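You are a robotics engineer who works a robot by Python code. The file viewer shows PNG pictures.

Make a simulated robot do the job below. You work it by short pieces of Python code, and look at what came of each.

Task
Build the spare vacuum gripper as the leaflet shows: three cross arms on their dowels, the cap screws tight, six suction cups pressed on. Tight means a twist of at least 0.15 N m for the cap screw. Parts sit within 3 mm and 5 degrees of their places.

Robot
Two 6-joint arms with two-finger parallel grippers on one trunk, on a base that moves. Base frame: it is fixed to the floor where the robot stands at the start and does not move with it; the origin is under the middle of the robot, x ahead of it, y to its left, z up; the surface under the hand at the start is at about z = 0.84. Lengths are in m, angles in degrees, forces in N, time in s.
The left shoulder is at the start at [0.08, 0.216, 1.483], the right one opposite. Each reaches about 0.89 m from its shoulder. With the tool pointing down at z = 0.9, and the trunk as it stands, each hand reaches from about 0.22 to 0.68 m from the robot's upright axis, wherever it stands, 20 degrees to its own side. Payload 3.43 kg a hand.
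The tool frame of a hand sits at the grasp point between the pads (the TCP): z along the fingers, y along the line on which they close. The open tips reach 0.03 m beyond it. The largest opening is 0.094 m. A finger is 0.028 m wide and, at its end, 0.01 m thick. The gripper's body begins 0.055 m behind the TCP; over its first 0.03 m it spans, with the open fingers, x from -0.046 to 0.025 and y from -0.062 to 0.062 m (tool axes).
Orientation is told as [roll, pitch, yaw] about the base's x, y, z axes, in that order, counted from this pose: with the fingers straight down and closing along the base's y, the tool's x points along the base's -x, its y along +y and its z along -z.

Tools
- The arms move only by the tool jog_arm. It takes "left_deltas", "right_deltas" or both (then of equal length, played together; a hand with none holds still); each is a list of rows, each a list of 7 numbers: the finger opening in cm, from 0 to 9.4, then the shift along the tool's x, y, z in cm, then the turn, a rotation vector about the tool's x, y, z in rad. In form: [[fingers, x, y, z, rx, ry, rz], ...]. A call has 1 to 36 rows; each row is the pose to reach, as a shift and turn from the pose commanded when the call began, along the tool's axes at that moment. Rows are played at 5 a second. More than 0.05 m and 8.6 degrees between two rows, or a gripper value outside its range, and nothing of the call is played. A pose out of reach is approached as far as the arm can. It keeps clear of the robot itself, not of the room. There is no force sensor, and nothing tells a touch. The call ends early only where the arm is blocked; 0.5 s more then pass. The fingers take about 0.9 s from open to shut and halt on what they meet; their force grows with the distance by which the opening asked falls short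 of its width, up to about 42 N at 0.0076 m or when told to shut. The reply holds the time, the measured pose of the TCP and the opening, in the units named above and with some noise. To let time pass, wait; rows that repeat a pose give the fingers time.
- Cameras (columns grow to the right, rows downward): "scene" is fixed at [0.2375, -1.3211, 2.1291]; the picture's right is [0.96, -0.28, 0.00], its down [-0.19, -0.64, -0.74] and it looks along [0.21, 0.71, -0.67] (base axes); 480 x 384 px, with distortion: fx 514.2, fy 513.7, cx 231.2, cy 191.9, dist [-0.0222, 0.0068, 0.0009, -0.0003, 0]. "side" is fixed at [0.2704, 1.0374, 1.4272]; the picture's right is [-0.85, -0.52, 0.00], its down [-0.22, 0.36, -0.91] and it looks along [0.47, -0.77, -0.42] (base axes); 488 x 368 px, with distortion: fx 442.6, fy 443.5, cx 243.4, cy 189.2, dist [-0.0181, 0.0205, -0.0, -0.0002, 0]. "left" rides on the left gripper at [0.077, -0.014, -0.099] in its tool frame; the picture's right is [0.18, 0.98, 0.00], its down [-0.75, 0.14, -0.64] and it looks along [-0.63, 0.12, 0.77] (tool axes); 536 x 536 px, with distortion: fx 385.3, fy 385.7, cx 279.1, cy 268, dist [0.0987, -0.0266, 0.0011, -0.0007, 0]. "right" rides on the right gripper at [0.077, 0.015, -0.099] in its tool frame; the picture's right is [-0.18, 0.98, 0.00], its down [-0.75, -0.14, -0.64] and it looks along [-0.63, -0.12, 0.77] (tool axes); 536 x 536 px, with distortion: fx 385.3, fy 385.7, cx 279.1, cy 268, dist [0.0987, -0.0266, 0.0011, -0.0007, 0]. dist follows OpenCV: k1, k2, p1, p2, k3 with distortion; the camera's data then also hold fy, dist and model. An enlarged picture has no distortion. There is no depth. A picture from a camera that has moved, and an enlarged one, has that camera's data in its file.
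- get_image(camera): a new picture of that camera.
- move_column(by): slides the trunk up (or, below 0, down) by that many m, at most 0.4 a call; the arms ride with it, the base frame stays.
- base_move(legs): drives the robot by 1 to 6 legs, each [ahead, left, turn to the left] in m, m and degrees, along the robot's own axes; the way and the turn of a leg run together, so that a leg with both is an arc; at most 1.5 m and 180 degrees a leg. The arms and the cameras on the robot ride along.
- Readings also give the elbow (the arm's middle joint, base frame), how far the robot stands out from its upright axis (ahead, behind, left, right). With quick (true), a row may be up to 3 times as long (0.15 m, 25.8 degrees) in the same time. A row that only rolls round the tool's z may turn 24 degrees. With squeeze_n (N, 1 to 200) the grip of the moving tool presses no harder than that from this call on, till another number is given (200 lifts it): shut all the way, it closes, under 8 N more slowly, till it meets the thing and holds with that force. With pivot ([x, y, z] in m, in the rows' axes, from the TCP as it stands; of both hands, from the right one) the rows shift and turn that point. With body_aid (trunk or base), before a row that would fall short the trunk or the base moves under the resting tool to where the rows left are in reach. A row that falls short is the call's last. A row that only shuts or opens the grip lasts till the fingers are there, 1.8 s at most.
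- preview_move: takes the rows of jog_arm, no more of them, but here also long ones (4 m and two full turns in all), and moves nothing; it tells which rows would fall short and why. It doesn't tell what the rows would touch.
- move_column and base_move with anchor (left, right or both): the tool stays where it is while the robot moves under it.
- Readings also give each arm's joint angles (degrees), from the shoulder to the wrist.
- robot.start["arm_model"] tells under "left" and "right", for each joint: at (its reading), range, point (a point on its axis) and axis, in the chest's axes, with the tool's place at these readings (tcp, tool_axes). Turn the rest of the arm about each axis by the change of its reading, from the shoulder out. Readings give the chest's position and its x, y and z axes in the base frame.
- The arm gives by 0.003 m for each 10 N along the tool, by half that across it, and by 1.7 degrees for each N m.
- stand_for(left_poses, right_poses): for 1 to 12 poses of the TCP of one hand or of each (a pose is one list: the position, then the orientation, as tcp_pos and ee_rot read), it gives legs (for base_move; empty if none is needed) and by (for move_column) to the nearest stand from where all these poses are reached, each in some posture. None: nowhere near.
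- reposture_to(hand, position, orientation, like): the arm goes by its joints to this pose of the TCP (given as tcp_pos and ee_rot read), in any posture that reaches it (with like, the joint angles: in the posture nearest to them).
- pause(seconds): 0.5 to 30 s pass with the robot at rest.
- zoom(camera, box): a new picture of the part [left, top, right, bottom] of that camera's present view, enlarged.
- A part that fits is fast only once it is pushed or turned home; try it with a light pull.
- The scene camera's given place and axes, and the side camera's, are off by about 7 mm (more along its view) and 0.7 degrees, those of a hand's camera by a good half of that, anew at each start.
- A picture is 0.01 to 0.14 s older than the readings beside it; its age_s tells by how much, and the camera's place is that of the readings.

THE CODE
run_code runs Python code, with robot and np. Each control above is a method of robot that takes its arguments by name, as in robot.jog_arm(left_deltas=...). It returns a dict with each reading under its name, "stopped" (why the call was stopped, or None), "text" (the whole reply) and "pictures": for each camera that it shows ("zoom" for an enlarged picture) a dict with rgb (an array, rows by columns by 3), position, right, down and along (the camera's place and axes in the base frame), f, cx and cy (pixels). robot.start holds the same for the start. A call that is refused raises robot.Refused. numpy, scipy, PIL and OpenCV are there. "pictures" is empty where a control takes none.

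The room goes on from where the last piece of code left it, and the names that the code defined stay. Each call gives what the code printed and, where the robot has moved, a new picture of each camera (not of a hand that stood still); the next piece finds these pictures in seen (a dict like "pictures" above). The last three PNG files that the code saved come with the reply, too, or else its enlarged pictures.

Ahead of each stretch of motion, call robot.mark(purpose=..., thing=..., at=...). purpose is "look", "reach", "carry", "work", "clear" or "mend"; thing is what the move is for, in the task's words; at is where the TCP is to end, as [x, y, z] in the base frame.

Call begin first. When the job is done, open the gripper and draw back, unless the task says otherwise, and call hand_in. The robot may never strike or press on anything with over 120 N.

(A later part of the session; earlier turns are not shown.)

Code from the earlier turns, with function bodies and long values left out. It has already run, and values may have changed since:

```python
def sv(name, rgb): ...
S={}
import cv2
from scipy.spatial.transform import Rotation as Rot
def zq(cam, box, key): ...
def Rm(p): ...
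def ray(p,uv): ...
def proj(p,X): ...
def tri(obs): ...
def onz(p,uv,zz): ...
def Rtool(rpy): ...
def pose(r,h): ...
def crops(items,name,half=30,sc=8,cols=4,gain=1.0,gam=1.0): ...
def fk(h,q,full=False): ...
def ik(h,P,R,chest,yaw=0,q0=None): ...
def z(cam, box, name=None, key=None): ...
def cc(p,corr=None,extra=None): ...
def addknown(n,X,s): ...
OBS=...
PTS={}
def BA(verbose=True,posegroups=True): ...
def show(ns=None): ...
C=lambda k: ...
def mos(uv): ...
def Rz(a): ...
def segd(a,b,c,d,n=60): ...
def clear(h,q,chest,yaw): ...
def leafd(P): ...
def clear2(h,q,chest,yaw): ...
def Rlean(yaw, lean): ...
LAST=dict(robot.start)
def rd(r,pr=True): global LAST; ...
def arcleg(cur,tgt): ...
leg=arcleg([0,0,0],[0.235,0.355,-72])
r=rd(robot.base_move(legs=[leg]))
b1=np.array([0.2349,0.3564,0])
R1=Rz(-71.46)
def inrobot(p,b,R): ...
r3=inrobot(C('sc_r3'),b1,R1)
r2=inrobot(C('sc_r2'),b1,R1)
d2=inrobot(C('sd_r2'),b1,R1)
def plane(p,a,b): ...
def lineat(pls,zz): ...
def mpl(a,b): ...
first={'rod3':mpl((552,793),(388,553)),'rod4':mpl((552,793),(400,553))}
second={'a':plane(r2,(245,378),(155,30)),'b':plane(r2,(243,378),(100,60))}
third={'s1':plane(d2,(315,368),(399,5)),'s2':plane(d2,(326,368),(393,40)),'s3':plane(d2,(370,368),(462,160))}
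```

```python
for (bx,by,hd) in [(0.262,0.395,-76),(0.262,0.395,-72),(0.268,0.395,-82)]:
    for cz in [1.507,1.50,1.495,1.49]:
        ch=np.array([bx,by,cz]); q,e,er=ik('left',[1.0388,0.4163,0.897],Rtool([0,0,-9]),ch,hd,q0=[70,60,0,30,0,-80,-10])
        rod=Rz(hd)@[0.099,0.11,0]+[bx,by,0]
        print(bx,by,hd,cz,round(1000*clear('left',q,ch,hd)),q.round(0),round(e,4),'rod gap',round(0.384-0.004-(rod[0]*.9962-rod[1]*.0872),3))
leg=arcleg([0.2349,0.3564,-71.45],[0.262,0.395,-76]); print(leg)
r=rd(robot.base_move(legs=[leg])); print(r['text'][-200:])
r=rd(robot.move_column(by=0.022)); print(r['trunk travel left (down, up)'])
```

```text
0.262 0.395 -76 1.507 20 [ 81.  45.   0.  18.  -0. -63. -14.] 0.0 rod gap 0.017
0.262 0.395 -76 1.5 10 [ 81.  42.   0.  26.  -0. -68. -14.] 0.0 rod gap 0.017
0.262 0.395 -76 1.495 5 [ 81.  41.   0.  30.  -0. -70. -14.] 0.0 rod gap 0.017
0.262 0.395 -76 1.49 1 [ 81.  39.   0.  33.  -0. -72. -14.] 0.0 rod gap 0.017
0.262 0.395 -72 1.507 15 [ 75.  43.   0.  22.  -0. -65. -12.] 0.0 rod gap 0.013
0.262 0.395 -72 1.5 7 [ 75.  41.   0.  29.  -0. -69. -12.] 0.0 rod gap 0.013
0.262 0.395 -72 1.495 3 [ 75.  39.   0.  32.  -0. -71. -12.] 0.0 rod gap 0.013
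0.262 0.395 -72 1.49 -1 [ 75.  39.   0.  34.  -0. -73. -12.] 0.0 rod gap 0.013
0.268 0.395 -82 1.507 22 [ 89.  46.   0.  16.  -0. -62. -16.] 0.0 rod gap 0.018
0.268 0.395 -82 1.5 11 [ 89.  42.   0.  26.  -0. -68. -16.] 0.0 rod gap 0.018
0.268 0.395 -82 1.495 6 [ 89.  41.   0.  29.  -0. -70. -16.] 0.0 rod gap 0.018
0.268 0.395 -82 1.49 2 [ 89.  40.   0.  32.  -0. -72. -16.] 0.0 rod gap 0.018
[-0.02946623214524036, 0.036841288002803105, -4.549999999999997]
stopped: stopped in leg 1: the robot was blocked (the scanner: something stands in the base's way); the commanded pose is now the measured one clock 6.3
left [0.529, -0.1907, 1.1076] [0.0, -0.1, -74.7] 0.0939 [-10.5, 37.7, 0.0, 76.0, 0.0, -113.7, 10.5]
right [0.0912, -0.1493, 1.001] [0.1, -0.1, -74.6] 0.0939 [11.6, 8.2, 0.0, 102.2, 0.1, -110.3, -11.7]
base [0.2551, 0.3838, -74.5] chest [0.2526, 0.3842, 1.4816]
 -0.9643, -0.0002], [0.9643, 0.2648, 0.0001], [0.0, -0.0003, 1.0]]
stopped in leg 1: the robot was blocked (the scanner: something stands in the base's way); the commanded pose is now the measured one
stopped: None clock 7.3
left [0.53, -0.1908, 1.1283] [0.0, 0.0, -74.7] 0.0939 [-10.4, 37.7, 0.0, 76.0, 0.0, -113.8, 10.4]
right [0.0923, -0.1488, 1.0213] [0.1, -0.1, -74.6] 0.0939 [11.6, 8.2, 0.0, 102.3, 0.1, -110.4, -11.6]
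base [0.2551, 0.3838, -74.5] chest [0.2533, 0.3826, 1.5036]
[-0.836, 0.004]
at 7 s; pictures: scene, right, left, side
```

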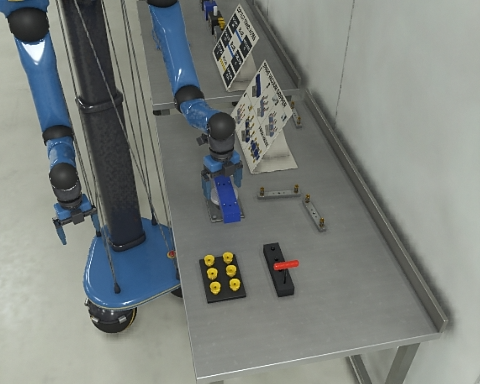

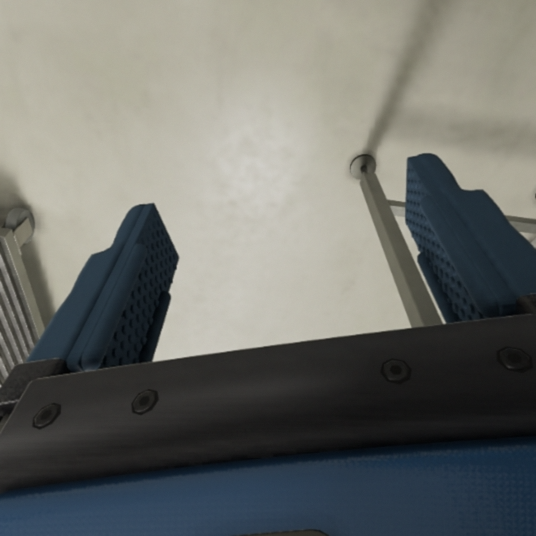

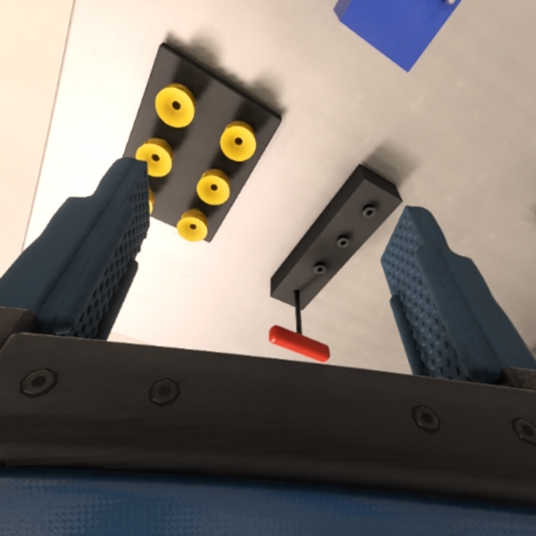

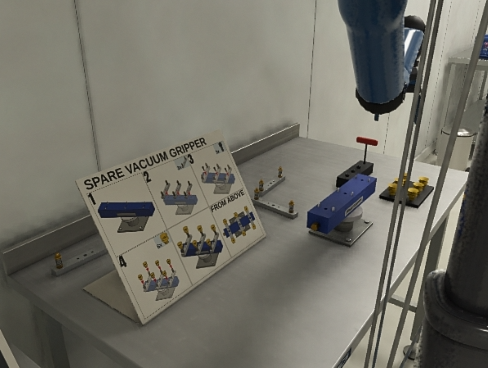

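```python
def zat(cam,X,half=45,key=None,name=None):
    """enlarged picture around the world point(s) X"""
    g=robot.get_image(camera=cam)['pictures'][cam]; g['cam']=cam
    uv=proj(cc(g),X); c=(uv.min(0)+uv.max(0))/2; H,W=g['rgb'].shape[:2]
    hx=max(half,(uv[:,0].max()-uv[:,0].min())/2+half*0.5,((uv[:,1].max()-uv[:,1].min())/2+half*0.5)*W/H); hx=min(hx,W/2); hy=hx*H/W
    x0=np.clip(c[0]-hx,0,W-2*hx); y0=np.clip(c[1]-hy,0,H-2*hy)
    return z(cam,[x0,y0,x0+2*hx,y0+2*hy],name,key)
def blob(p,uv,rad,dark=True,ch=None,fr=0.5):
    """centre of the dark (or bright) blob nearest to uv; ellipse fit on its outline"""
    k=6; R_=int(rad*2.2)+2; g=np.asarray(p['rgb']).astype(np.float32); g=g.mean(2) if ch is None else g@np.array(ch,np.float32)
    M=np.array([[k,0,k*(R_-uv[0])],[0,k,k*(R_-uv[1])]],float); W=2*R_*k+1
    c=cv2.warpAffine(g,M,(W,W),flags=cv2.INTER_CUBIC,borderMode=cv2.BORDER_REPLICATE); c=cv2.GaussianBlur(c,(0,0),k*0.5)
    if not dark: c=-c
    yy,xx=np.mgrid[:W,:W]; rr=np.hypot(xx-R_*k,yy-R_*k)/k
    lo=np.percentile(c[rr<rad*1.2],8); hi=np.median(c[(rr>rad*1.4)&(rr<rad*2)])
    m=(c<lo+(hi-lo)*fr).astype(np.uint8); cs,_=cv2.findContours(m,cv2.RETR_EXTERNAL,cv2.CHAIN_APPROX_NONE)
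    cs=[x for x in cs if len(x)>20]
    best=max(cs,key=lambda x:cv2.pointPolygonTest(x,(float(R_*k),float(R_*k)),True))
    (cx,cy),(a,b),an=cv2.fitEllipse(best)
    return np.array([uv[0]+cx/k-R_,uv[1]+cy/k-R_]),(round(a/k,1),round(b/k,1))
def pxr(p,X,r): return p['f']*r/((np.array(X)-p['position'])@p['along'])
z('left',[120,60,280,250],None,'l2a'); z('left',[250,170,410,370],None,'l2b')
items=[]
for k,ns in [('l1a',['cupNL','cupNM','cupFL','cupFM','cupFR']),('l2a',['cupNL','cupNM','cupFL','cupFM','cupFR']),('l1b',['scr1','scr2','keyhole']),('l2b',['scr1','scr2','keyhole'])]:
    for n in ns:
        uv=proj(C(k),PTS[n])[0]; items.append((S[k],uv))
crops(items,'a.png',half=25,sc=4,cols=5,gam=0.7)
ch=np.array([0.253,0.3834,1.5036]); hd=-74.65
for cz in [1.5036,1.495,1.49,1.485,1.48]:
  for zz in [0.897,0.90]:
    c_=np.r_[ch[:2],cz]; q,e,er=ik('left',[1.0388,0.4163,zz],Rtool([0,0,-9]),c_,hd,q0=[70,60,0,30,0,-80,-10])
    print(cz,zz,round(1000*clear('left',q,c_,hd)),q.round(0),round(e,4))
```

```text
1.5036 0.897 23 [ 80.  48.   0.  12.  -0. -60. -14.] 0.0012
1.5036 0.9 26 [ 80.  49.   0.  12.  -0. -60. -14.] 0.0008
1.495 0.897 19 [ 80.  47.   0.  16.  -0. -64. -14.] 0.0
1.495 0.9 16 [ 80.  45.   0.  22.  -0. -67. -14.] 0.0
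1.49 0.897 10 [ 80.  44.   0.  24.  -0. -68. -14.] 0.0
1.49 0.9 10 [ 80.  43.   0.  26.  -0. -69. -14.] 0.0
1.485 0.897 5 [ 80.  43.   0.  28.  -0. -70. -14.] 0.0
1.485 0.9 5 [ 80.  42.   0.  30.  -0. -72. -14.] 0.0
1.48 0.897 1 [ 80.  41.   0.  31.  -0. -72. -14.] 0.0
1.48 0.9 1 [ 80.  41.   0.  33.  -0. -74. -14.] 0.0
at 7 s; pictures: a.png
```

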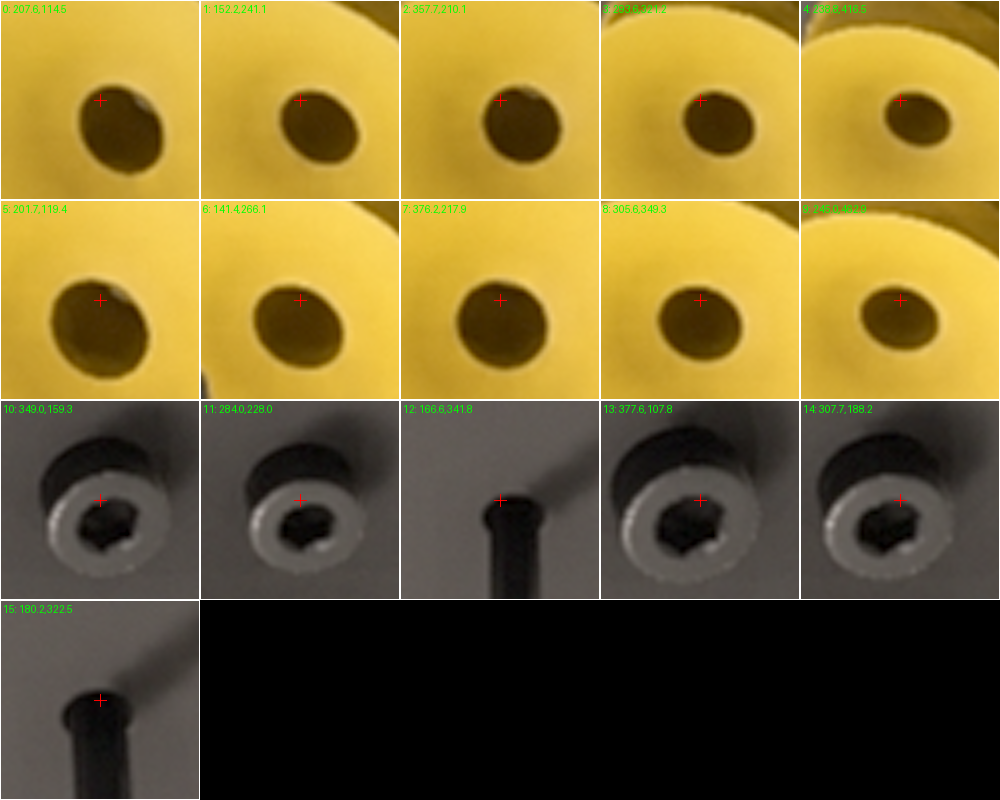

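```python
for k,ns in [('l1a',['cupNL','cupNM','cupFL','cupFM','cupFR']),('l2a',['cupNL','cupNM','cupFL','cupFM','cupFR'])]:
    for n in ns:
        uv=proj(C(k),PTS[n])[0]+[3,6]; c,ab=blob(S[k],uv,pxr(S[k],PTS[n],0.003)); OBS.append((k,n,tuple(c),0.7))
for k,n,uv in [('l1b','scr1',(351.1,165.3)),('l1b','scr2',(285.6,234.3)),('l2b','scr1',(375.1,114.3)),('l2b','scr2',(305.2,194.9))]: OBS.append((k,n,uv,1.0))
BA(); show(['holeL','holeR','C_hole','C_tipL','A_hole','B_hole','scr1','cupNL'])
from scipy.spatial.transform import Slerp
from scipy.ndimage import gaussian_filter1d
CMD={}
def sync(h,r=None):
    p,R=pose(r or LAST,h); CMD[h]=[p,R,CMD[h][2] if h in CMD else 9.4]
def plan(h,wps,start=None,sm=0.6):
    """wps: (pos,R,opening cm,step m per row); smooth rows through them"""
    p,R,o=start or CMD[h]; P=[np.array(p)];Q=[R];O=[o];s=[0.]
    for w in wps:
        p2=np.array(w[0],float); R2=Q[-1] if w[1] is None else w[1]; o2=O[-1] if len(w)<3 or w[2] is None else w[2]; v=w[3] if len(w)>3 else 0.04
        ang=np.degrees(Rot.from_matrix(Q[-1].T@R2).magnitude())
        s.append(s[-1]+max(np.linalg.norm(p2-P[-1])/v,ang/7.9,abs(o2-O[-1])/2.5,0.05)); P.append(p2);Q.append(R2);O.append(o2)
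    s=np.array(s); P=np.array(P); ramp=min(1.5,s[-1]); n=int(np.ceil(s[-1]+ramp)); t=np.linspace(0,n,n*40+1)
    vel=np.minimum(1,np.minimum(t,n-t)/ramp); u=np.r_[0,np.cumsum((vel[1:]+vel[:-1])/2)]; u*=s[-1]/u[-1]; u=np.clip(u,0,s[-1])
    D=np.stack([np.interp(u,s,P[:,i]) for i in range(3)],1)
    if sm>0 and len(wps)>1:
        pad=200; E=np.vstack([2*D[0]-D[pad:0:-1],D,2*D[-1]-D[-2:-pad-2:-1]]) if len(D)>pad+1 else None
        if E is not None: D=gaussian_filter1d(E,sm*40,axis=0)[pad:-pad]
    sl=Slerp(s,Rot.from_matrix(np.array(Q)))
    out=[(D[i],sl([u[i]]).as_matrix()[0],float(np.interp(u[i],s,O))) for i in range(40,len(t),40)]
    out[-1]=(P[-1],Q[-1],O[-1]); return out
def torows(h,pl):
    p0,R0_,_=CMD[h]
    return [[float(np.clip(o,0,9.4))]+(100*R0_.T@(p-p0)).tolist()+Rot.from_matrix(R0_.T@R).as_rotvec().tolist() for p,R,o in pl]
def run(pls,pr=True,**kw):
    """pls: {hand: planned poses}"""
    n=max(len(v) for v in pls.values()); pls={h:list(v)+[v[-1]]*(n-len(v)) for h,v in pls.items()}
    for i in range(0,n,36):
        r=robot.jog_arm(**{h+'_deltas':torows(h,v[i:i+36]) for h,v in pls.items()},**kw); rd(r,False)
        if r['stopped']:
            print('STOPPED',r['stopped']); print(r['text'])
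            for h in pls: sync(h); CMD[h][2]=pls[h][min(i+35,n-1)][2]
            return r
        for h,v in pls.items(): CMD[h]=list(v[min(i+35,n-1)])
    if pr:
        for h in pls:
            p,R=pose(r,h); print(h,'at',p,r[h+'_ee_rot'],'open',r[h+'_opening'],'err mm',((p-CMD[h][0])*1000).round(1),'deg',np.degrees(Rot.from_matrix(R@CMD[h][1].T).as_rotvec()).round(2),'q',r[h+'_joint angles'],'chest z',r['chest position'][2],'t',r['clock'])
        ex=[l for l in r['text'].split('\n') if not any(l.startswith(a) for a in('clock','left_','right_','trunk travel','robot x','stands out','chest '))]
        if ex: print(ex)
    return r
def go(h,wps,**kw): return run({h:plan(h,wps)},**kw)
def prev(h,pl): return robot.preview_move(**{h+'_deltas':torows(h,pl[:36])})['text']
def Ry(yaw): return Rtool([0,0,yaw])
sync('left'); sync('right')
sh=ch[:2]+(Rz(hd)@[0.0796,0.2157,0])[:2]; print('shoulder',sh)
def pol(r_,a,zz): return [sh[0]+r_*np.cos(np.radians(a)),sh[1]+r_*np.sin(np.radians(a)),zz]
stemC=2*PTS['C_hole']-PTS['C_tipL']; stemC[2]=0.897; print(stemC)
wps=[(pol(0.57,-65,1.128),Ry(-61),8.5),(pol(0.59,-45,1.12),Ry(-47),7),(pol(0.595,-27,1.10),Ry(-33),6),(pol(0.59,-10,1.07),Ry(-19),5),(pol(0.582,3,1.03),Ry(-9),4.5),(stemC+[0.012,0,0.065],Ry(-9),4.5,0.03)]
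pl=plan('left',wps); print(len(pl)); q=LAST['left_joint angles']
for p,R,o in pl:
    q,e,er=ik('left',p,R,ch,hd,q0=q)
    pts=[p+R@np.array(v) for v in [(0.105,-0.014,-0.11),(0.09,-0.014,-0.085),(0.025,0.062,-0.055),(0.025,-0.062,-0.055),(0.014,0.057,0.03),(0.014,-0.057,0.03)]]
    print(p.round(3),q.round(0),round(e,4),round(1000*clear2('left',q,ch,hd)),round(1000*leafd(np.array(pts)).min()))
print(prev('left',pl))
```

```text
cost 14.5 n 104
scene [-0.7  0.1  7.4] [ 0.28 -0.47  0.08] sd [4.2 3.  4.5] [0.1  0.14 0.16]
side [ 3.3  0.6 -0.7] [ 0.48 -0.05 -0.35] sd [2.5 2.6 4.1] [0.15 0.14 0.12]
left [ 1.9 -1.3 -2.3] [ 0.1   0.03 -0.05] sd [1.6 1.5 1. ] [0.25 0.24 0.19]
right [-0.9  1.1 -4. ] [-0.01  0.04  0.23] sd [1.6 1.6 1.3] [0.33 0.31 0.24]
holeL [0.5965 0.1196 0.9445] [0.6 0.8 0.7]
holeR [ 0.5781 -0.0992  0.9445] [0.7 1.2 0.7]
C_hole [1.0477 0.4775 0.8534] [1.9 2.5 1.3]
C_tipL [1.0573 0.5401 0.8893] [2.  2.7 1.6]
A_hole [0.7973 0.0064 0.8534] [1.1 1.4 1.2]
B_hole [ 0.879  -0.1307  0.8534] [1.3 1.6 1.2]
scr1 [ 0.674  -0.2688  0.8835] [0.9 1.  1.1]
cupNL [ 0.4641 -0.2565  0.8763] [0.7 0.8 0.9]
shoulder [0.4821 0.3637]
[1.0381 0.4149 0.897 ]
27
[ 0.547 -0.187  1.128] [  -9.   37.    0.   76.   -0. -114.   10.] 0.0 341 392
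[ 0.579 -0.181  1.128] [  -5.   37.    0.   77.   -0. -114.    9.] 0.0 328 368
[ 0.616 -0.174  1.128] [  -1.   37.    0.   77.   -0. -114.    7.] 0.0 311 342
[ 0.655 -0.166  1.128] [   3.   38.    0.   76.   -0. -114.    6.] 0.0 293 316
[ 0.693 -0.158  1.128] [   7.   39.    0.   74.   -0. -113.    5.] 0.0 274 292
[ 0.73  -0.147  1.127] [  11.   40.    0.   72.   -0. -112.    4.] 0.0 253 266
[ 0.765 -0.129  1.126] [  14.   40.    0.   72.   -0. -112.    2.] 0.0 231 238
[ 0.799 -0.11   1.125] [  18.   40.    0.   71.   -0. -111.    1.] 0.0 210 210
[ 0.833 -0.091  1.123] [  22.   41.    0.   70.   -0. -110.    0.] 0.0 190 185
[ 0.867 -0.071  1.121] [  26.   42.    0.   67.   -0. -109.   -1.] 0.0 173 164
[ 0.898 -0.049  1.119] [  30.   43.    0.   65.   -0. -108.   -2.] 0.0 157 147
[ 0.924 -0.021  1.116] [  34.   42.    0.   65.   -0. -107.   -3.] 0.0 142 129
[0.948 0.01  1.111] [  37.   42.    0.   65.   -0. -107.   -4.] 0.0 130 118
[0.972 0.041 1.107] [  41.   42.    0.   64.   -0. -106.   -5.] 0.0 121 103
[0.995 0.072 1.103] [  45.   43.    0.   62.   -0. -105.   -5.] 0.0 115 90
[1.014 0.105 1.098] [  49.   43.    0.   61.   -0. -104.   -6.] 0.0 110 87
[1.027 0.141 1.091] [  52.   42.    0.   61.   -0. -103.   -7.] 0.0 103 86
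[1.038 0.178 1.085] [  56.   42.    0.   61.   -0. -103.   -7.] 0.0 98 85
[1.049 0.215 1.078] [  60.   41.    0.   60.   -0. -101.   -8.] 0.0 94 85
[1.059 0.252 1.071] [  64.   42.    0.   58.   -0. -100.   -9.] 0.0 91 85
[1.063 0.29  1.061] [ 67.  41.   0.  58.  -0. -99. -10.] 0.0 87 80
[1.063 0.327 1.05 ] [ 71.  40.   0.  57.  -0. -97. -10.] 0.0 83 72
[1.063 0.364 1.038] [ 75.  40.   0.  55.  -0. -95. -11.] 0.0 80 64
[1.061 0.392 1.022] [ 77.  40.   0.  53.  -0. -93. -12.] 0.0 76 50
[1.057 0.404 0.997] [ 79.  40.   0.  49.  -0. -88. -13.] 0.0 63 37
[1.052 0.411 0.974] [ 79.  40.   0.  44.  -0. -84. -14.] 0.0 50 37
[1.05  0.415 0.962] [ 80.  40.   0.  41.  -0. -82. -14.] 0.0 44 40
every row is in reach
at 7 s; pictures: scene, side
```

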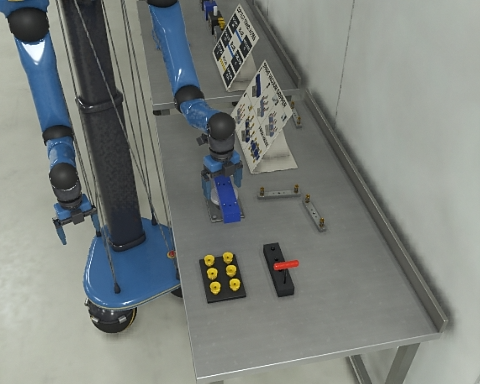

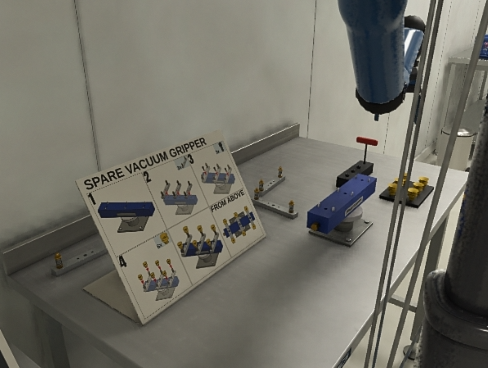

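```python
wps=[(pol(0.565,-65,1.128),Ry(-61),8.5),(pol(0.575,-45,1.12),Ry(-47),7),(pol(0.577,-27,1.10),Ry(-30),6),(pol(0.572,-10,1.07),Ry(-14),5),(pol(0.568,3,1.03),Ry(-9),4.5),(stemC+[0.008,0,0.065],Ry(-9),4.5,0.03)]
pl=plan('left',wps); print(len(pl),max(p[0]*.9962-p[1]*.0872 for p,R,o in pl))
print(min(leafd(np.array([p+R@np.array(v) for v in [(0.105,-0.014,-0.11),(0.09,-0.014,-0.085),(0.025,0.062,-0.055),(0.025,-0.062,-0.055)]])).min() for p,R,o in pl))
r=run({'left':pl})
def chest(r=None):
    r=r or LAST; A=np.array(r['chest axes']); return np.array(r['chest position']),np.degrees(np.arctan2(A[0][1],A[0][0]))
print(chest(),r['left_elbow'],clear2('left',r['left_joint angles'],*chest()))
z('side',[40,60,240,220],'a.png','sd_c1'); z('left',[100,100,400,400],'b.png','l3')
```

```text
26 1.016573077442227
0.02788446512344276
left at [1.0439 0.4151 0.9642] [0.1, 0.0, -9.0] open 0.0449 err mm [-2.2  0.2  2.2] deg [ 0.1  -0.02  0.  ] q [79.9, 38.4, 0.0, 44.9, 0.0, -83.3, -14.3] chest z 1.5036 t 13.0
["left joints allow a turn about the tool's z of: [150.0, -180.0]"]
(array([0.2534, 0.3831, 1.5036]), np.float64(-74.64487999410626)) [0.7356, 0.3852, 1.2414] 0.0412286152178993
at 13 s; pictures: scene, left, side, a.png, b.png
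```

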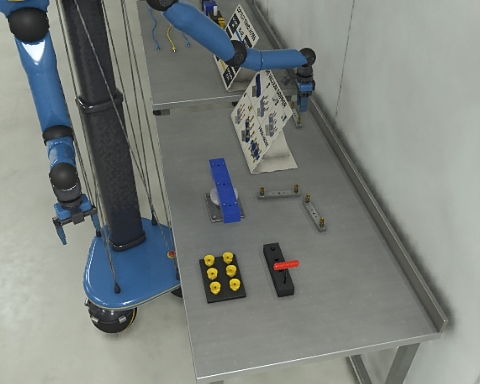

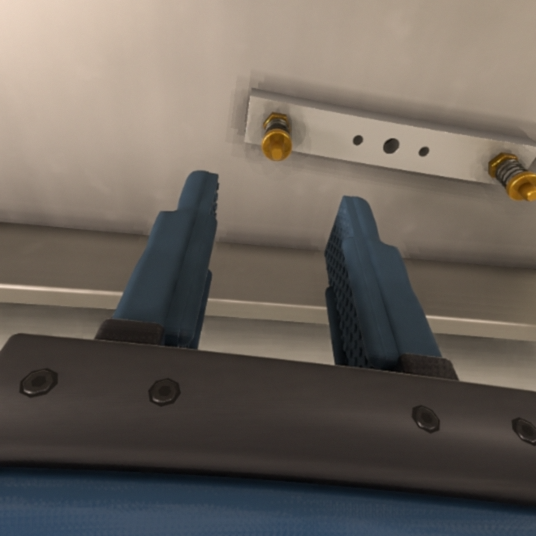

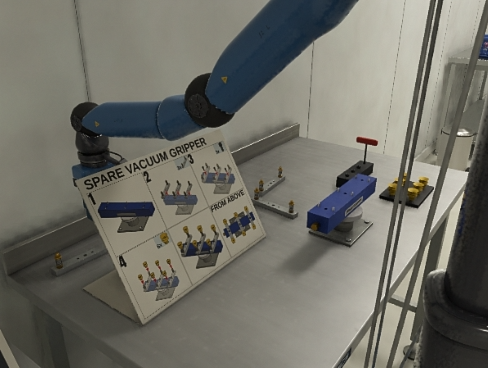

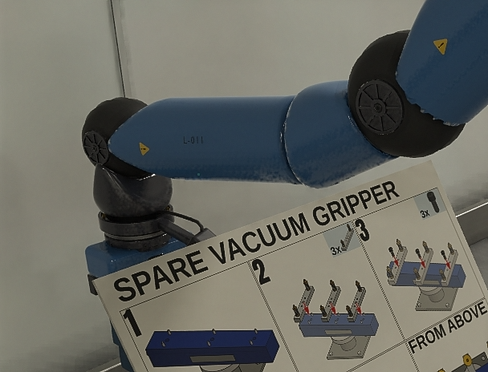

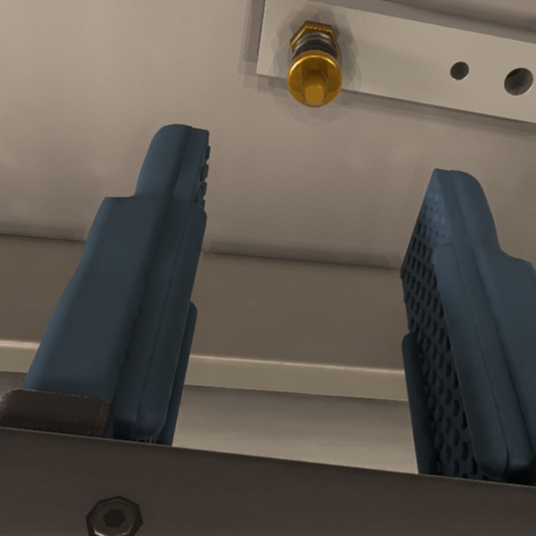

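```python
z('left',[240,70,536,230],'a.png','l3b')
z('side',[30,220,130,300],None,'sd_c2'); z('scene',[258,80,338,144],'b.png','sc_c2')
p=S['l3b']; c,ab=blob(p,proj(cc(p),PTS['C_hole'])[0],pxr(p,PTS['C_hole'],0.0042)); print(c,ab,proj(cc(p),PTS['C_hole']),onz(cc(p),c,0.853))
OBS.append(('l3b','C_hole',tuple(c),0.7))
print('stem tip',onz(C('l3'),(316,94),0.889), proj(C('l3'),[stemC[0],stemC[1],0.889]))
for zz in [0.92,0.91,0.905,0.90,0.897,0.89,0.88]:
    print(zz,robot.preview_move(left_deltas=torows('left',[(np.r_[stemC[:2],zz],Ry(-9),4.5)]))['text'][:200])
```

```text
[277.9331 257.8093] (25.2, 31.1) [[273.2071 256.6513]] [1.0482 0.4791 0.853 ]
stem tip [1.0388 0.4159 0.889 ] [[312.2577  91.5819]]
0.92 every row is in reach
0.91 every row is in reach
0.905 every row is in reach
0.9 every row is in reach
0.897 left hand would fall short: row 1 (row 1: the arm is stretched; short by 0.004 m and 0.0 degrees; the last pose is in reach with the trunk moved by -0.1 m; with body_aid the robot looks for a place fr
0.89 left hand would fall short: row 1 (row 1: the arm is stretched; short by 0.012 m and 0.0 degrees; the last pose is in reach with the trunk moved by -0.15 m; with body_aid the robot looks for a place f
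0.88 left hand would fall short: row 1 (row 1: the arm is stretched; short by 0.024 m and 0.0 degrees; the last pose is in reach with the trunk moved by -0.15 m; with body_aid the robot looks for a place f
at 13 s; pictures: scene, side, a.png, b.png
```

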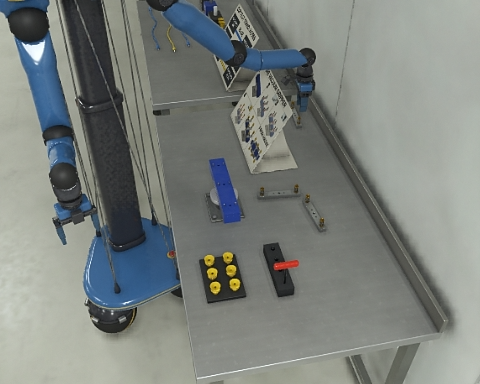

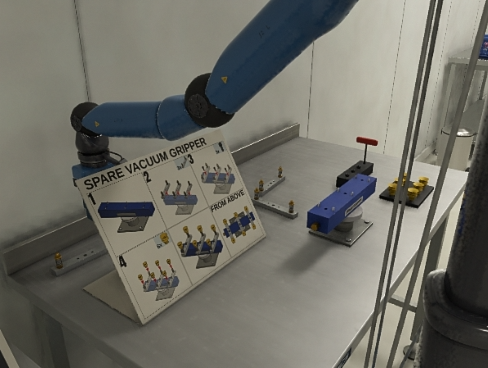

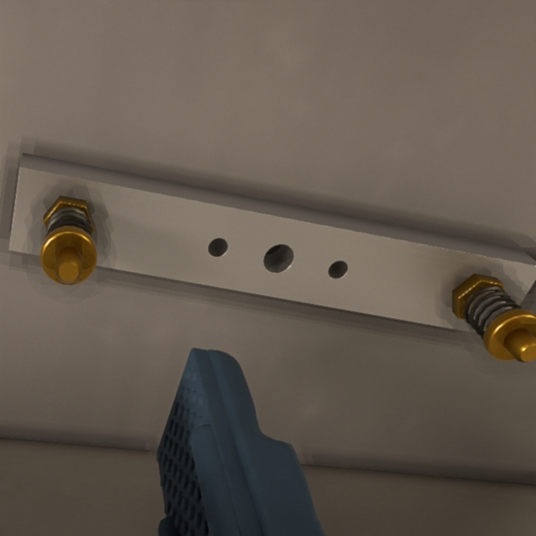

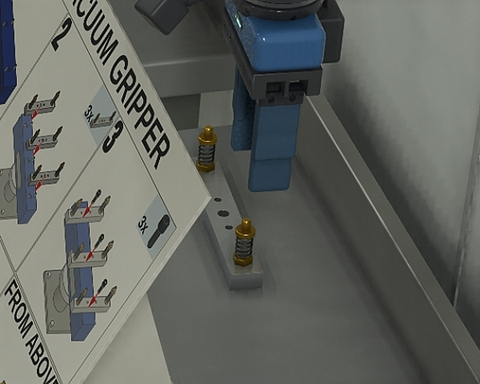

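```python
stemC=np.array([1.0386,0.4157,0.897])
tg=np.r_[stemC[:2]+[-0.0005,0.0],0.9005]
print(prev('left',plan('left',[(tg,Ry(-9),3.5,0.02)])))
r=go('left',[(tg,Ry(-9),3.5,0.02)])
print(chest(),r['left_elbow'],clear2('left',r['left_joint angles'],*chest()))
z('side',[100,90,220,180],'a.png','sd_c3'); z('scene',[258,80,338,144],'b.png','sc_c3')
```

```text
every row is in reach
left at [1.0358 0.4161 0.9011] [0.0, 0.2, -9.0] open 0.0348 err mm [-2.3  0.4  0.6] deg [ 0.03  0.2  -0.  ] q [80.0, 47.3, 0.0, 15.4, 0.0, -62.9, -14.4] chest z 1.5036 t 15.0
["left joints allow a turn about the tool's z of: [30.0, -20.0]"]
(array([0.2536, 0.383 , 1.5036]), np.float64(-74.64487999410626)) [0.7699, 0.3921, 1.2832] 0.021554620630195427
at 15 s; pictures: scene, left, side, a.png, b.png
```

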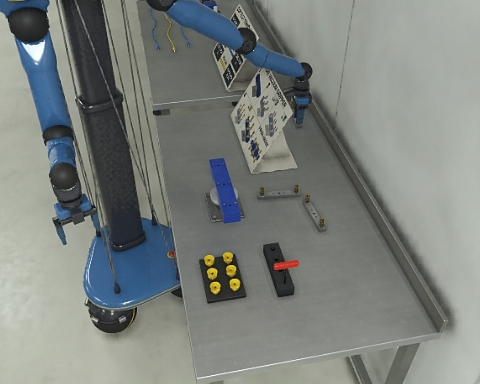

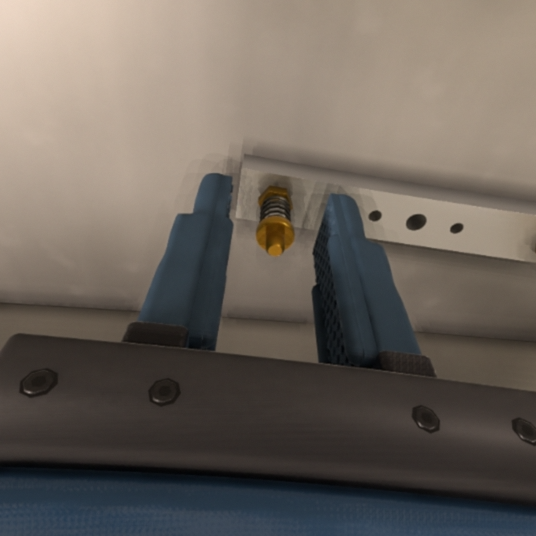

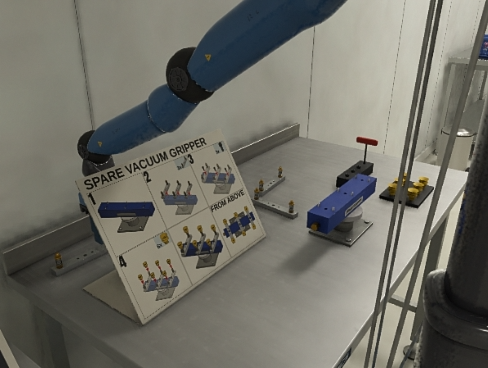

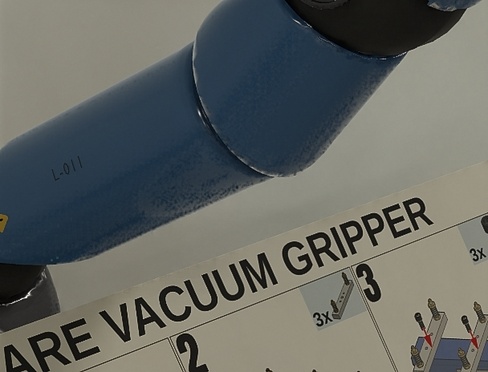

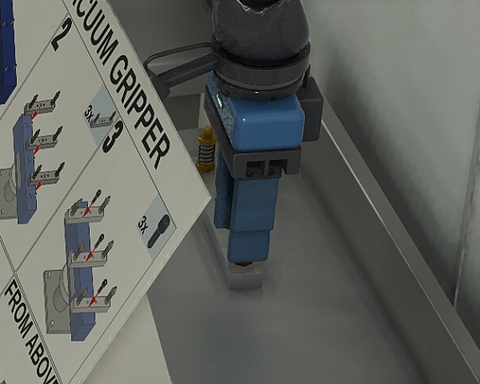

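```python
t,R=pose(LAST,'left'); X=t+R@[0,-(0.0348/2+0.009),0.03]; print(X,proj(C('sc_c3'),X))
X2=np.array([1.0439,0.4151,0.9642])+Ry(-9)@[0,-(0.0449/2+0.009),0.03]; print(proj(C('sc_c2'),X2))
z('left',[240,140,536,300],None,'l4')
p=S['l4']; c,ab=blob(p,proj(cc(p),PTS['C_hole'])[0],pxr(p,PTS['C_hole'],0.0042)); print(c,ab,proj(cc(p),PTS['C_hole']))
OBS.append(('l4','C_hole',tuple(c),0.7))
crops([(S['sc_c3'],proj(C('sc_c3'),X)[0]),(S['sc_c2'],proj(C('sc_c2'),X2)[0]),(p,c)],'a.png',half=35,sc=5,gam=0.7)
BA(); show(['C_hole','C_tipL','A_hole','holeL'])
```

```text
[1.0316 0.39   0.8711] [[248.5159 259.5181]]
[[268.7117 187.9226]]
[324.9374 270.9009] (27.9, 37.9) [[324.1001 268.115 ]]
cost 15.9 n 108
scene [-0.7  0.4  6.4] [ 0.29 -0.47  0.04] sd [3.5 2.9 4. ] [0.1  0.11 0.13]
side [ 3.9  0.4 -2.7] [ 0.46 -0.1  -0.37] sd [2.1 2.6 2.1] [0.14 0.1  0.1 ]
left [ 2.5 -1.8 -2.4] [ 0.02 -0.03 -0.15] sd [1.6 1.4 1. ] [0.22 0.22 0.18]
right [-1.   1.2 -4.1] [-0.01  0.04  0.2 ] sd [1.6 1.6 1.2] [0.33 0.31 0.23]
C_hole [1.048  0.4787 0.8532] [1.  1.1 1.2]
C_tipL [1.0576 0.5413 0.8891] [1.5 1.5 1.5]
A_hole [0.7975 0.0068 0.8532] [0.8 1.1 1.1]
holeL [0.5964 0.1198 0.9444] [0.6 0.8 0.6]
at 15 s; pictures: a.png
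```

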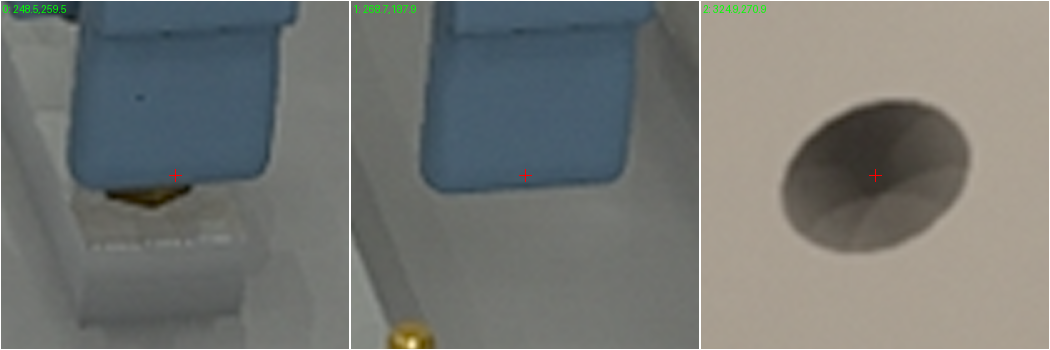

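```python
r=rd(robot.move_column(by=-0.016)); CMD['left'][0]=CMD['left'][0]+[0,0,-0.016]
z('side',[100,90,220,180],'a.png','sd_c4')
def grip(h,o,**kw):
    p,R,_=CMD[h]; return run({h:[(p,R,o)]},**kw)
r=grip('left',0)
z('left',[190,130,536,330],'b.png','l5')
```

```text
stopped: None clock 16.1
left [1.036, 0.4157, 0.8872] [0.0, 0.2, -9.0] 0.0348 [80.0, 46.5, 0.0, 17.3, 0.0, -64.0, -14.3]
right [0.0918, -0.148, 1.0062] [0.1, -0.1, -74.6] 0.0939 [11.6, 8.2, 0.0, 102.4, 0.1, -110.5, -11.7]
base [0.2551, 0.3838, -74.5] chest [0.2519, 0.3845, 1.4877]
left at [1.0364 0.4157 0.8871] [0.0, 0.1, -9.0] open 0.0142 err mm [-1.7  0.   2.6] deg [0.02 0.1  0.  ] q [80.0, 46.6, 0.0, 17.2, 0.0, -63.9, -14.3] chest z 1.4876 t 17.1
["left joints allow a turn about the tool's z of: [150.0, -180.0]"]
at 17 s; pictures: scene, right, left, side, a.png, b.png
```

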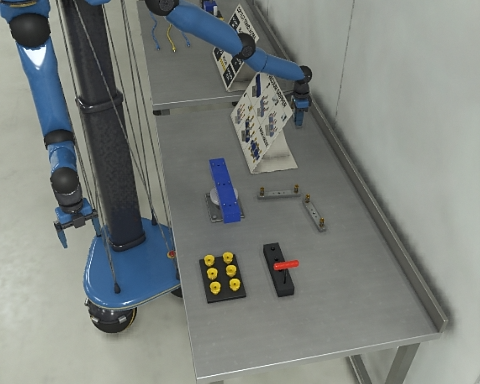

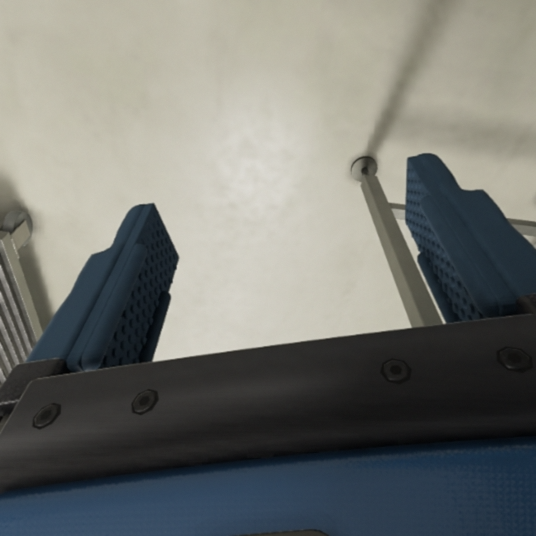

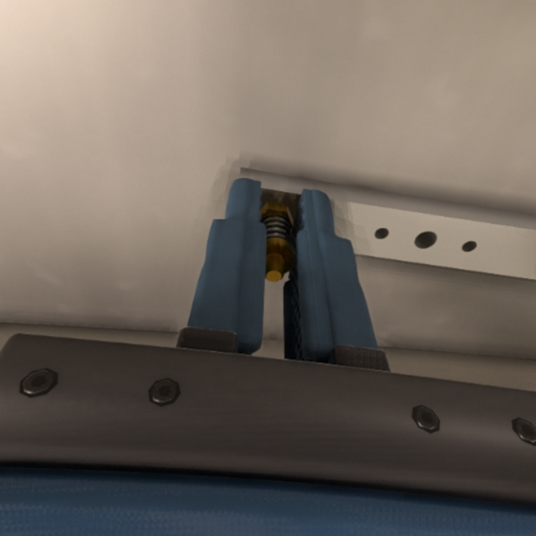

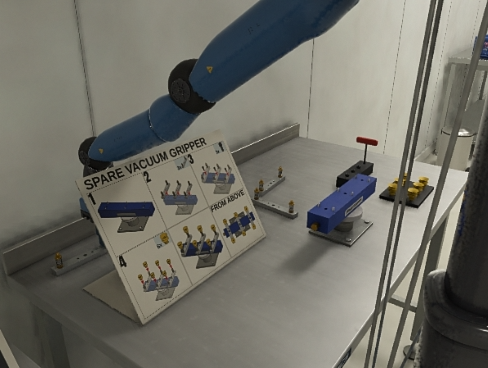

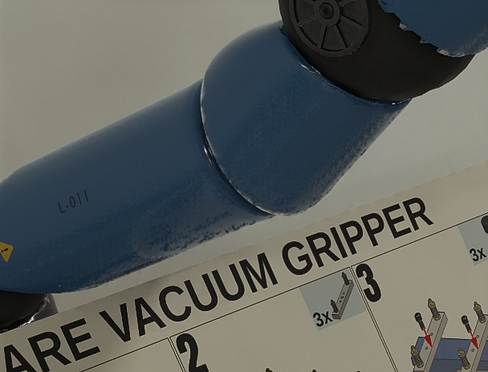

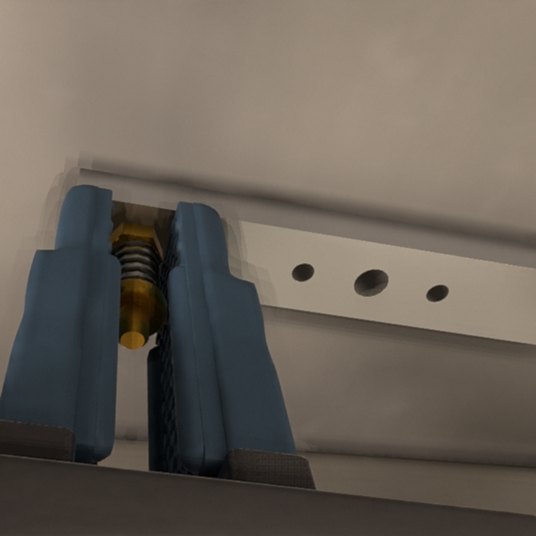

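```python
robot.mark(purpose='carry',thing='far cross arm',at=[0.533,0.125,0.99])
r=rd(robot.move_column(by=0.018)); CMD['left'][0]=CMD['left'][0]+[0,0,0.018]
z('left',[190,130,536,330],'b.png','l6'); z('side',[30,220,130,300],'a.png','sd_c5')
```

```text
stopped: None clock 18.1
left [1.0351, 0.4159, 0.9067] [-0.1, 0.2, -9.0] 0.0141 [80.0, 46.5, 0.0, 17.4, 0.0, -64.1, -14.3]
right [0.0901, -0.1492, 1.0231] [0.2, -0.1, -74.6] 0.0939 [11.7, 8.2, 0.0, 102.3, 0.1, -110.4, -11.7]
base [0.2551, 0.3838, -74.5] chest [0.2525, 0.3842, 1.5049]
at 18 s; pictures: scene, right, left, side, b.png, a.png
```

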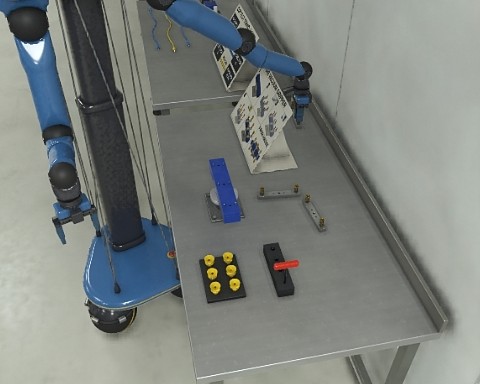

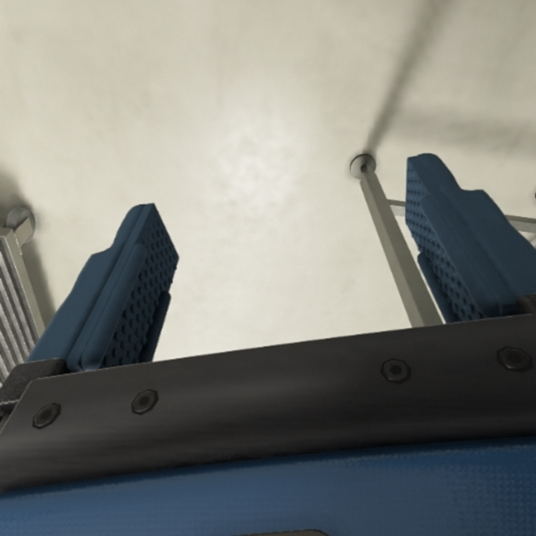

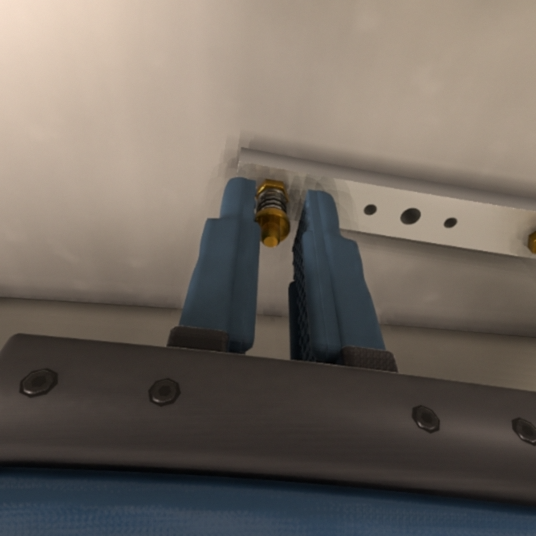

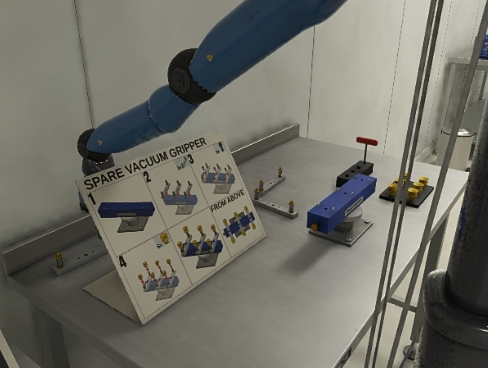

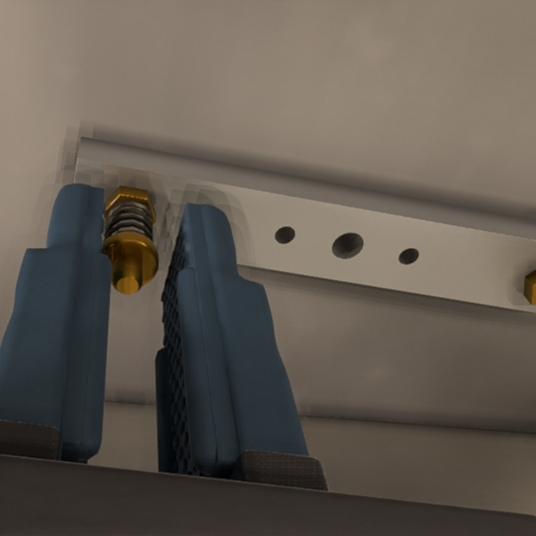

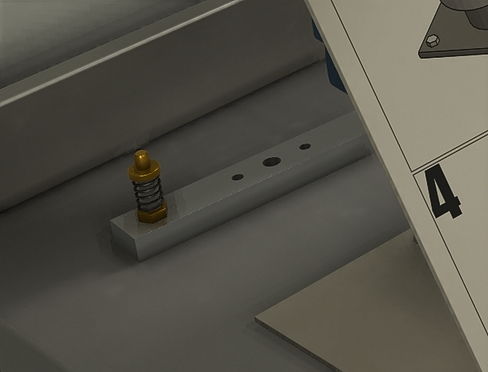

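```python
print(r['text'])
r=rd(robot.pause(seconds=0.5)); print(r['text'])
z('left',[190,130,536,330],'b.png','l7')
```

```text
clock: 18.1
left_tcp_pos: [1.0351, 0.4159, 0.9067]
left_ee_rot: [-0.1, 0.2, -9.0]
left_opening: 0.0141
left_joint angles: [80.0, 46.5, 0.0, 17.4, 0.0, -64.1, -14.3]
left_elbow: [0.7715, 0.39, 1.2837]
right_tcp_pos: [0.0901, -0.1492, 1.0231]
right_ee_rot: [0.2, -0.1, -74.6]
right_opening: 0.0939
right_joint angles: [11.7, 8.2, 0.0, 102.3, 0.1, -110.4, -11.7]
right_elbow: [0.0694, 0.1618, 1.1512]
trunk travel left (down, up): [-0.837, 0.003]
robot x, y, heading: [0.2551, 0.3838, -74.5]
stands out: [0.517, 0.354, 0.812, 0.358]
chest position: [0.2525, 0.3842, 1.5049]
chest axes: [[0.2648, -0.9643, -0.0001], [0.9643, 0.2648, 0.0002], [-0.0002, -0.0002, 1.0]]
stopped: None clock 18.6
left [1.0353, 0.4159, 0.9067] [-0.1, 0.2, -9.0] 0.014 [80.0, 46.5, 0.0, 17.4, 0.0, -64.1, -14.3]
right [0.0902, -0.1492, 1.0234] [0.1, -0.1, -74.6] 0.0939 [11.7, 8.2, 0.0, 102.3, 0.1, -110.5, -11.7]
base [0.2551, 0.3838, -74.5] chest [0.2526, 0.3844, 1.5049]
clock: 18.6
left_tcp_pos: [1.0353, 0.4159, 0.9067]
left_ee_rot: [-0.1, 0.2, -9.0]
left_opening: 0.014
left_joint angles: [80.0, 46.5, 0.0, 17.4, 0.0, -64.1, -14.3]
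left_elbow: [0.7666, 0.3912, 1.2842]
right_tcp_pos: [0.0902, -0.1492, 1.0234]
right_ee_rot: [0.1, -0.1, -74.6]
right_opening: 0.0939
right_joint angles: [11.7, 8.2, 0.0, 102.3, 0.1, -110.5, -11.7]
right_elbow: [0.0694, 0.1618, 1.1512]
trunk travel left (down, up): [-0.837, 0.003]
robot x, y, heading: [0.2551, 0.3838, -74.5]
stands out: [0.517, 0.354, 0.812, 0.358]
chest position: [0.2526, 0.3844, 1.5049]
chest axes: [[0.2648, -0.9643, 0.0], [0.9643, 0.2648, 0.0001], [-0.0001, -0.0001, 1.0]]
at 19 s; pictures: scene, side, b.png
```

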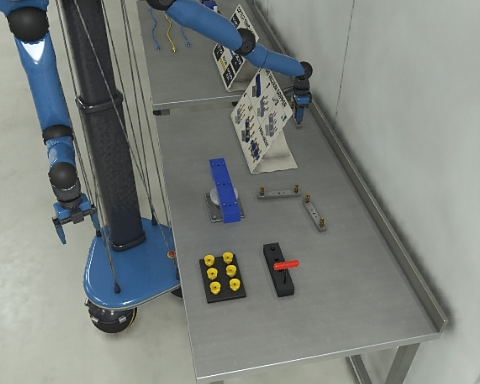

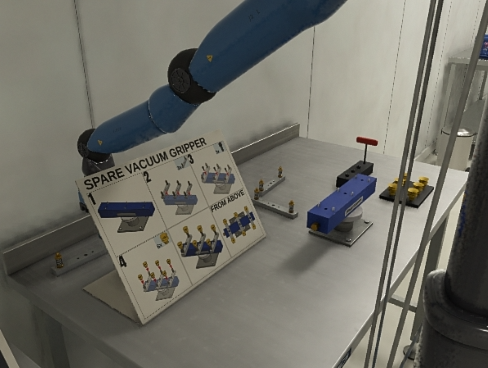

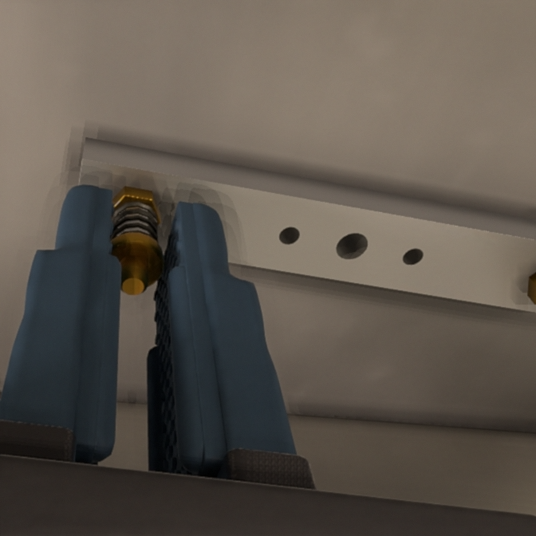

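```python
robot.mark(purpose='mend',thing='far cross arm',at=[1.036,0.416,0.887])
r=grip('left',2.6)
r=rd(robot.move_column(by=-0.018)); CMD['left'][0]=CMD['left'][0]+[0,0,-0.018]
r=grip('left',0)
z('left',[190,130,536,330],'b.png','l8'); z('side',[100,90,220,180],'a.png','sd_c4')
ch,hd=chest(); q=r['left_joint angles']; p0=pose(r,'left')[0]
for d in [(0,0,0),(0.004,0,0.008),(0.009,0,0.02),(0.013,0,0.04),(0.015,0,0.06),(0.015,-0.02,0.09),(0.012,-0.05,0.12)]:
    q,e,er=ik('left',p0+d,Ry(-9),ch,hd,q0=q); print(d,q.round(0),round(e,4),round(1000*clear2('left',q,ch,hd)))
```

```text
left at [1.0355 0.4157 0.9062] [-0.1, 0.2, -9.0] open 0.0259 err mm [-2.6  0.   3.7] deg [-0.07  0.21  0.  ] q [79.9, 46.5, 0.0, 17.4, 0.0, -64.0, -14.3] chest z 1.5054 t 19.4
["left joints allow a turn about the tool's z of: [150.0, -180.0]"]
stopped: None clock 20.3
left [1.0361, 0.4142, 0.8871] [-0.1, 0.2, -9.0] 0.0259 [79.9, 46.4, 0.0, 17.5, 0.0, -64.1, -14.3]
right [0.0918, -0.1481, 1.0054] [0.1, -0.1, -74.6] 0.0939 [11.6, 8.3, 0.0, 102.3, 0.1, -110.4, -11.7]
base [0.2551, 0.3838, -74.5] chest [0.2514, 0.3837, 1.4873]
left at [1.0363 0.414  0.8867] [0.0, 0.2, -9.0] open 0.0143 err mm [-1.8 -1.7  2.2] deg [ 0.03  0.2  -0.  ] q [79.9, 46.8, 0.0, 16.7, 0.0, -63.7, -14.3] chest z 1.4872 t 21.1
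["left joints allow a turn about the tool's z of: [150.0, -180.0]"]
(0, 0, 0) [ 80.  49.   0.  12.  -0. -61. -14.] 0.0 11
(0.004, 0, 0.008) [ 80.  46.   0.  20.  -0. -66. -14.] 0.0 10
(0.009, 0, 0.02) [ 80.  45.   0.  25.  -0. -70. -14.] 0.0 15
(0.013, 0, 0.04) [ 80.  42.   0.  33.  -0. -76. -14.] 0.0 22
(0.015, 0, 0.06) [ 80.  41.   0.  40.  -0. -81. -14.] 0.0 30
(0.015, -0.02, 0.09) [ 78.  39.   0.  50.  -0. -88. -12.] 0.0 42
(0.012, -0.05, 0.12) [ 75.  37.   0.  58.  -0. -95.  -9.] 0.0 55
at 21 s; pictures: scene, right, left, side, b.png, a.png
```

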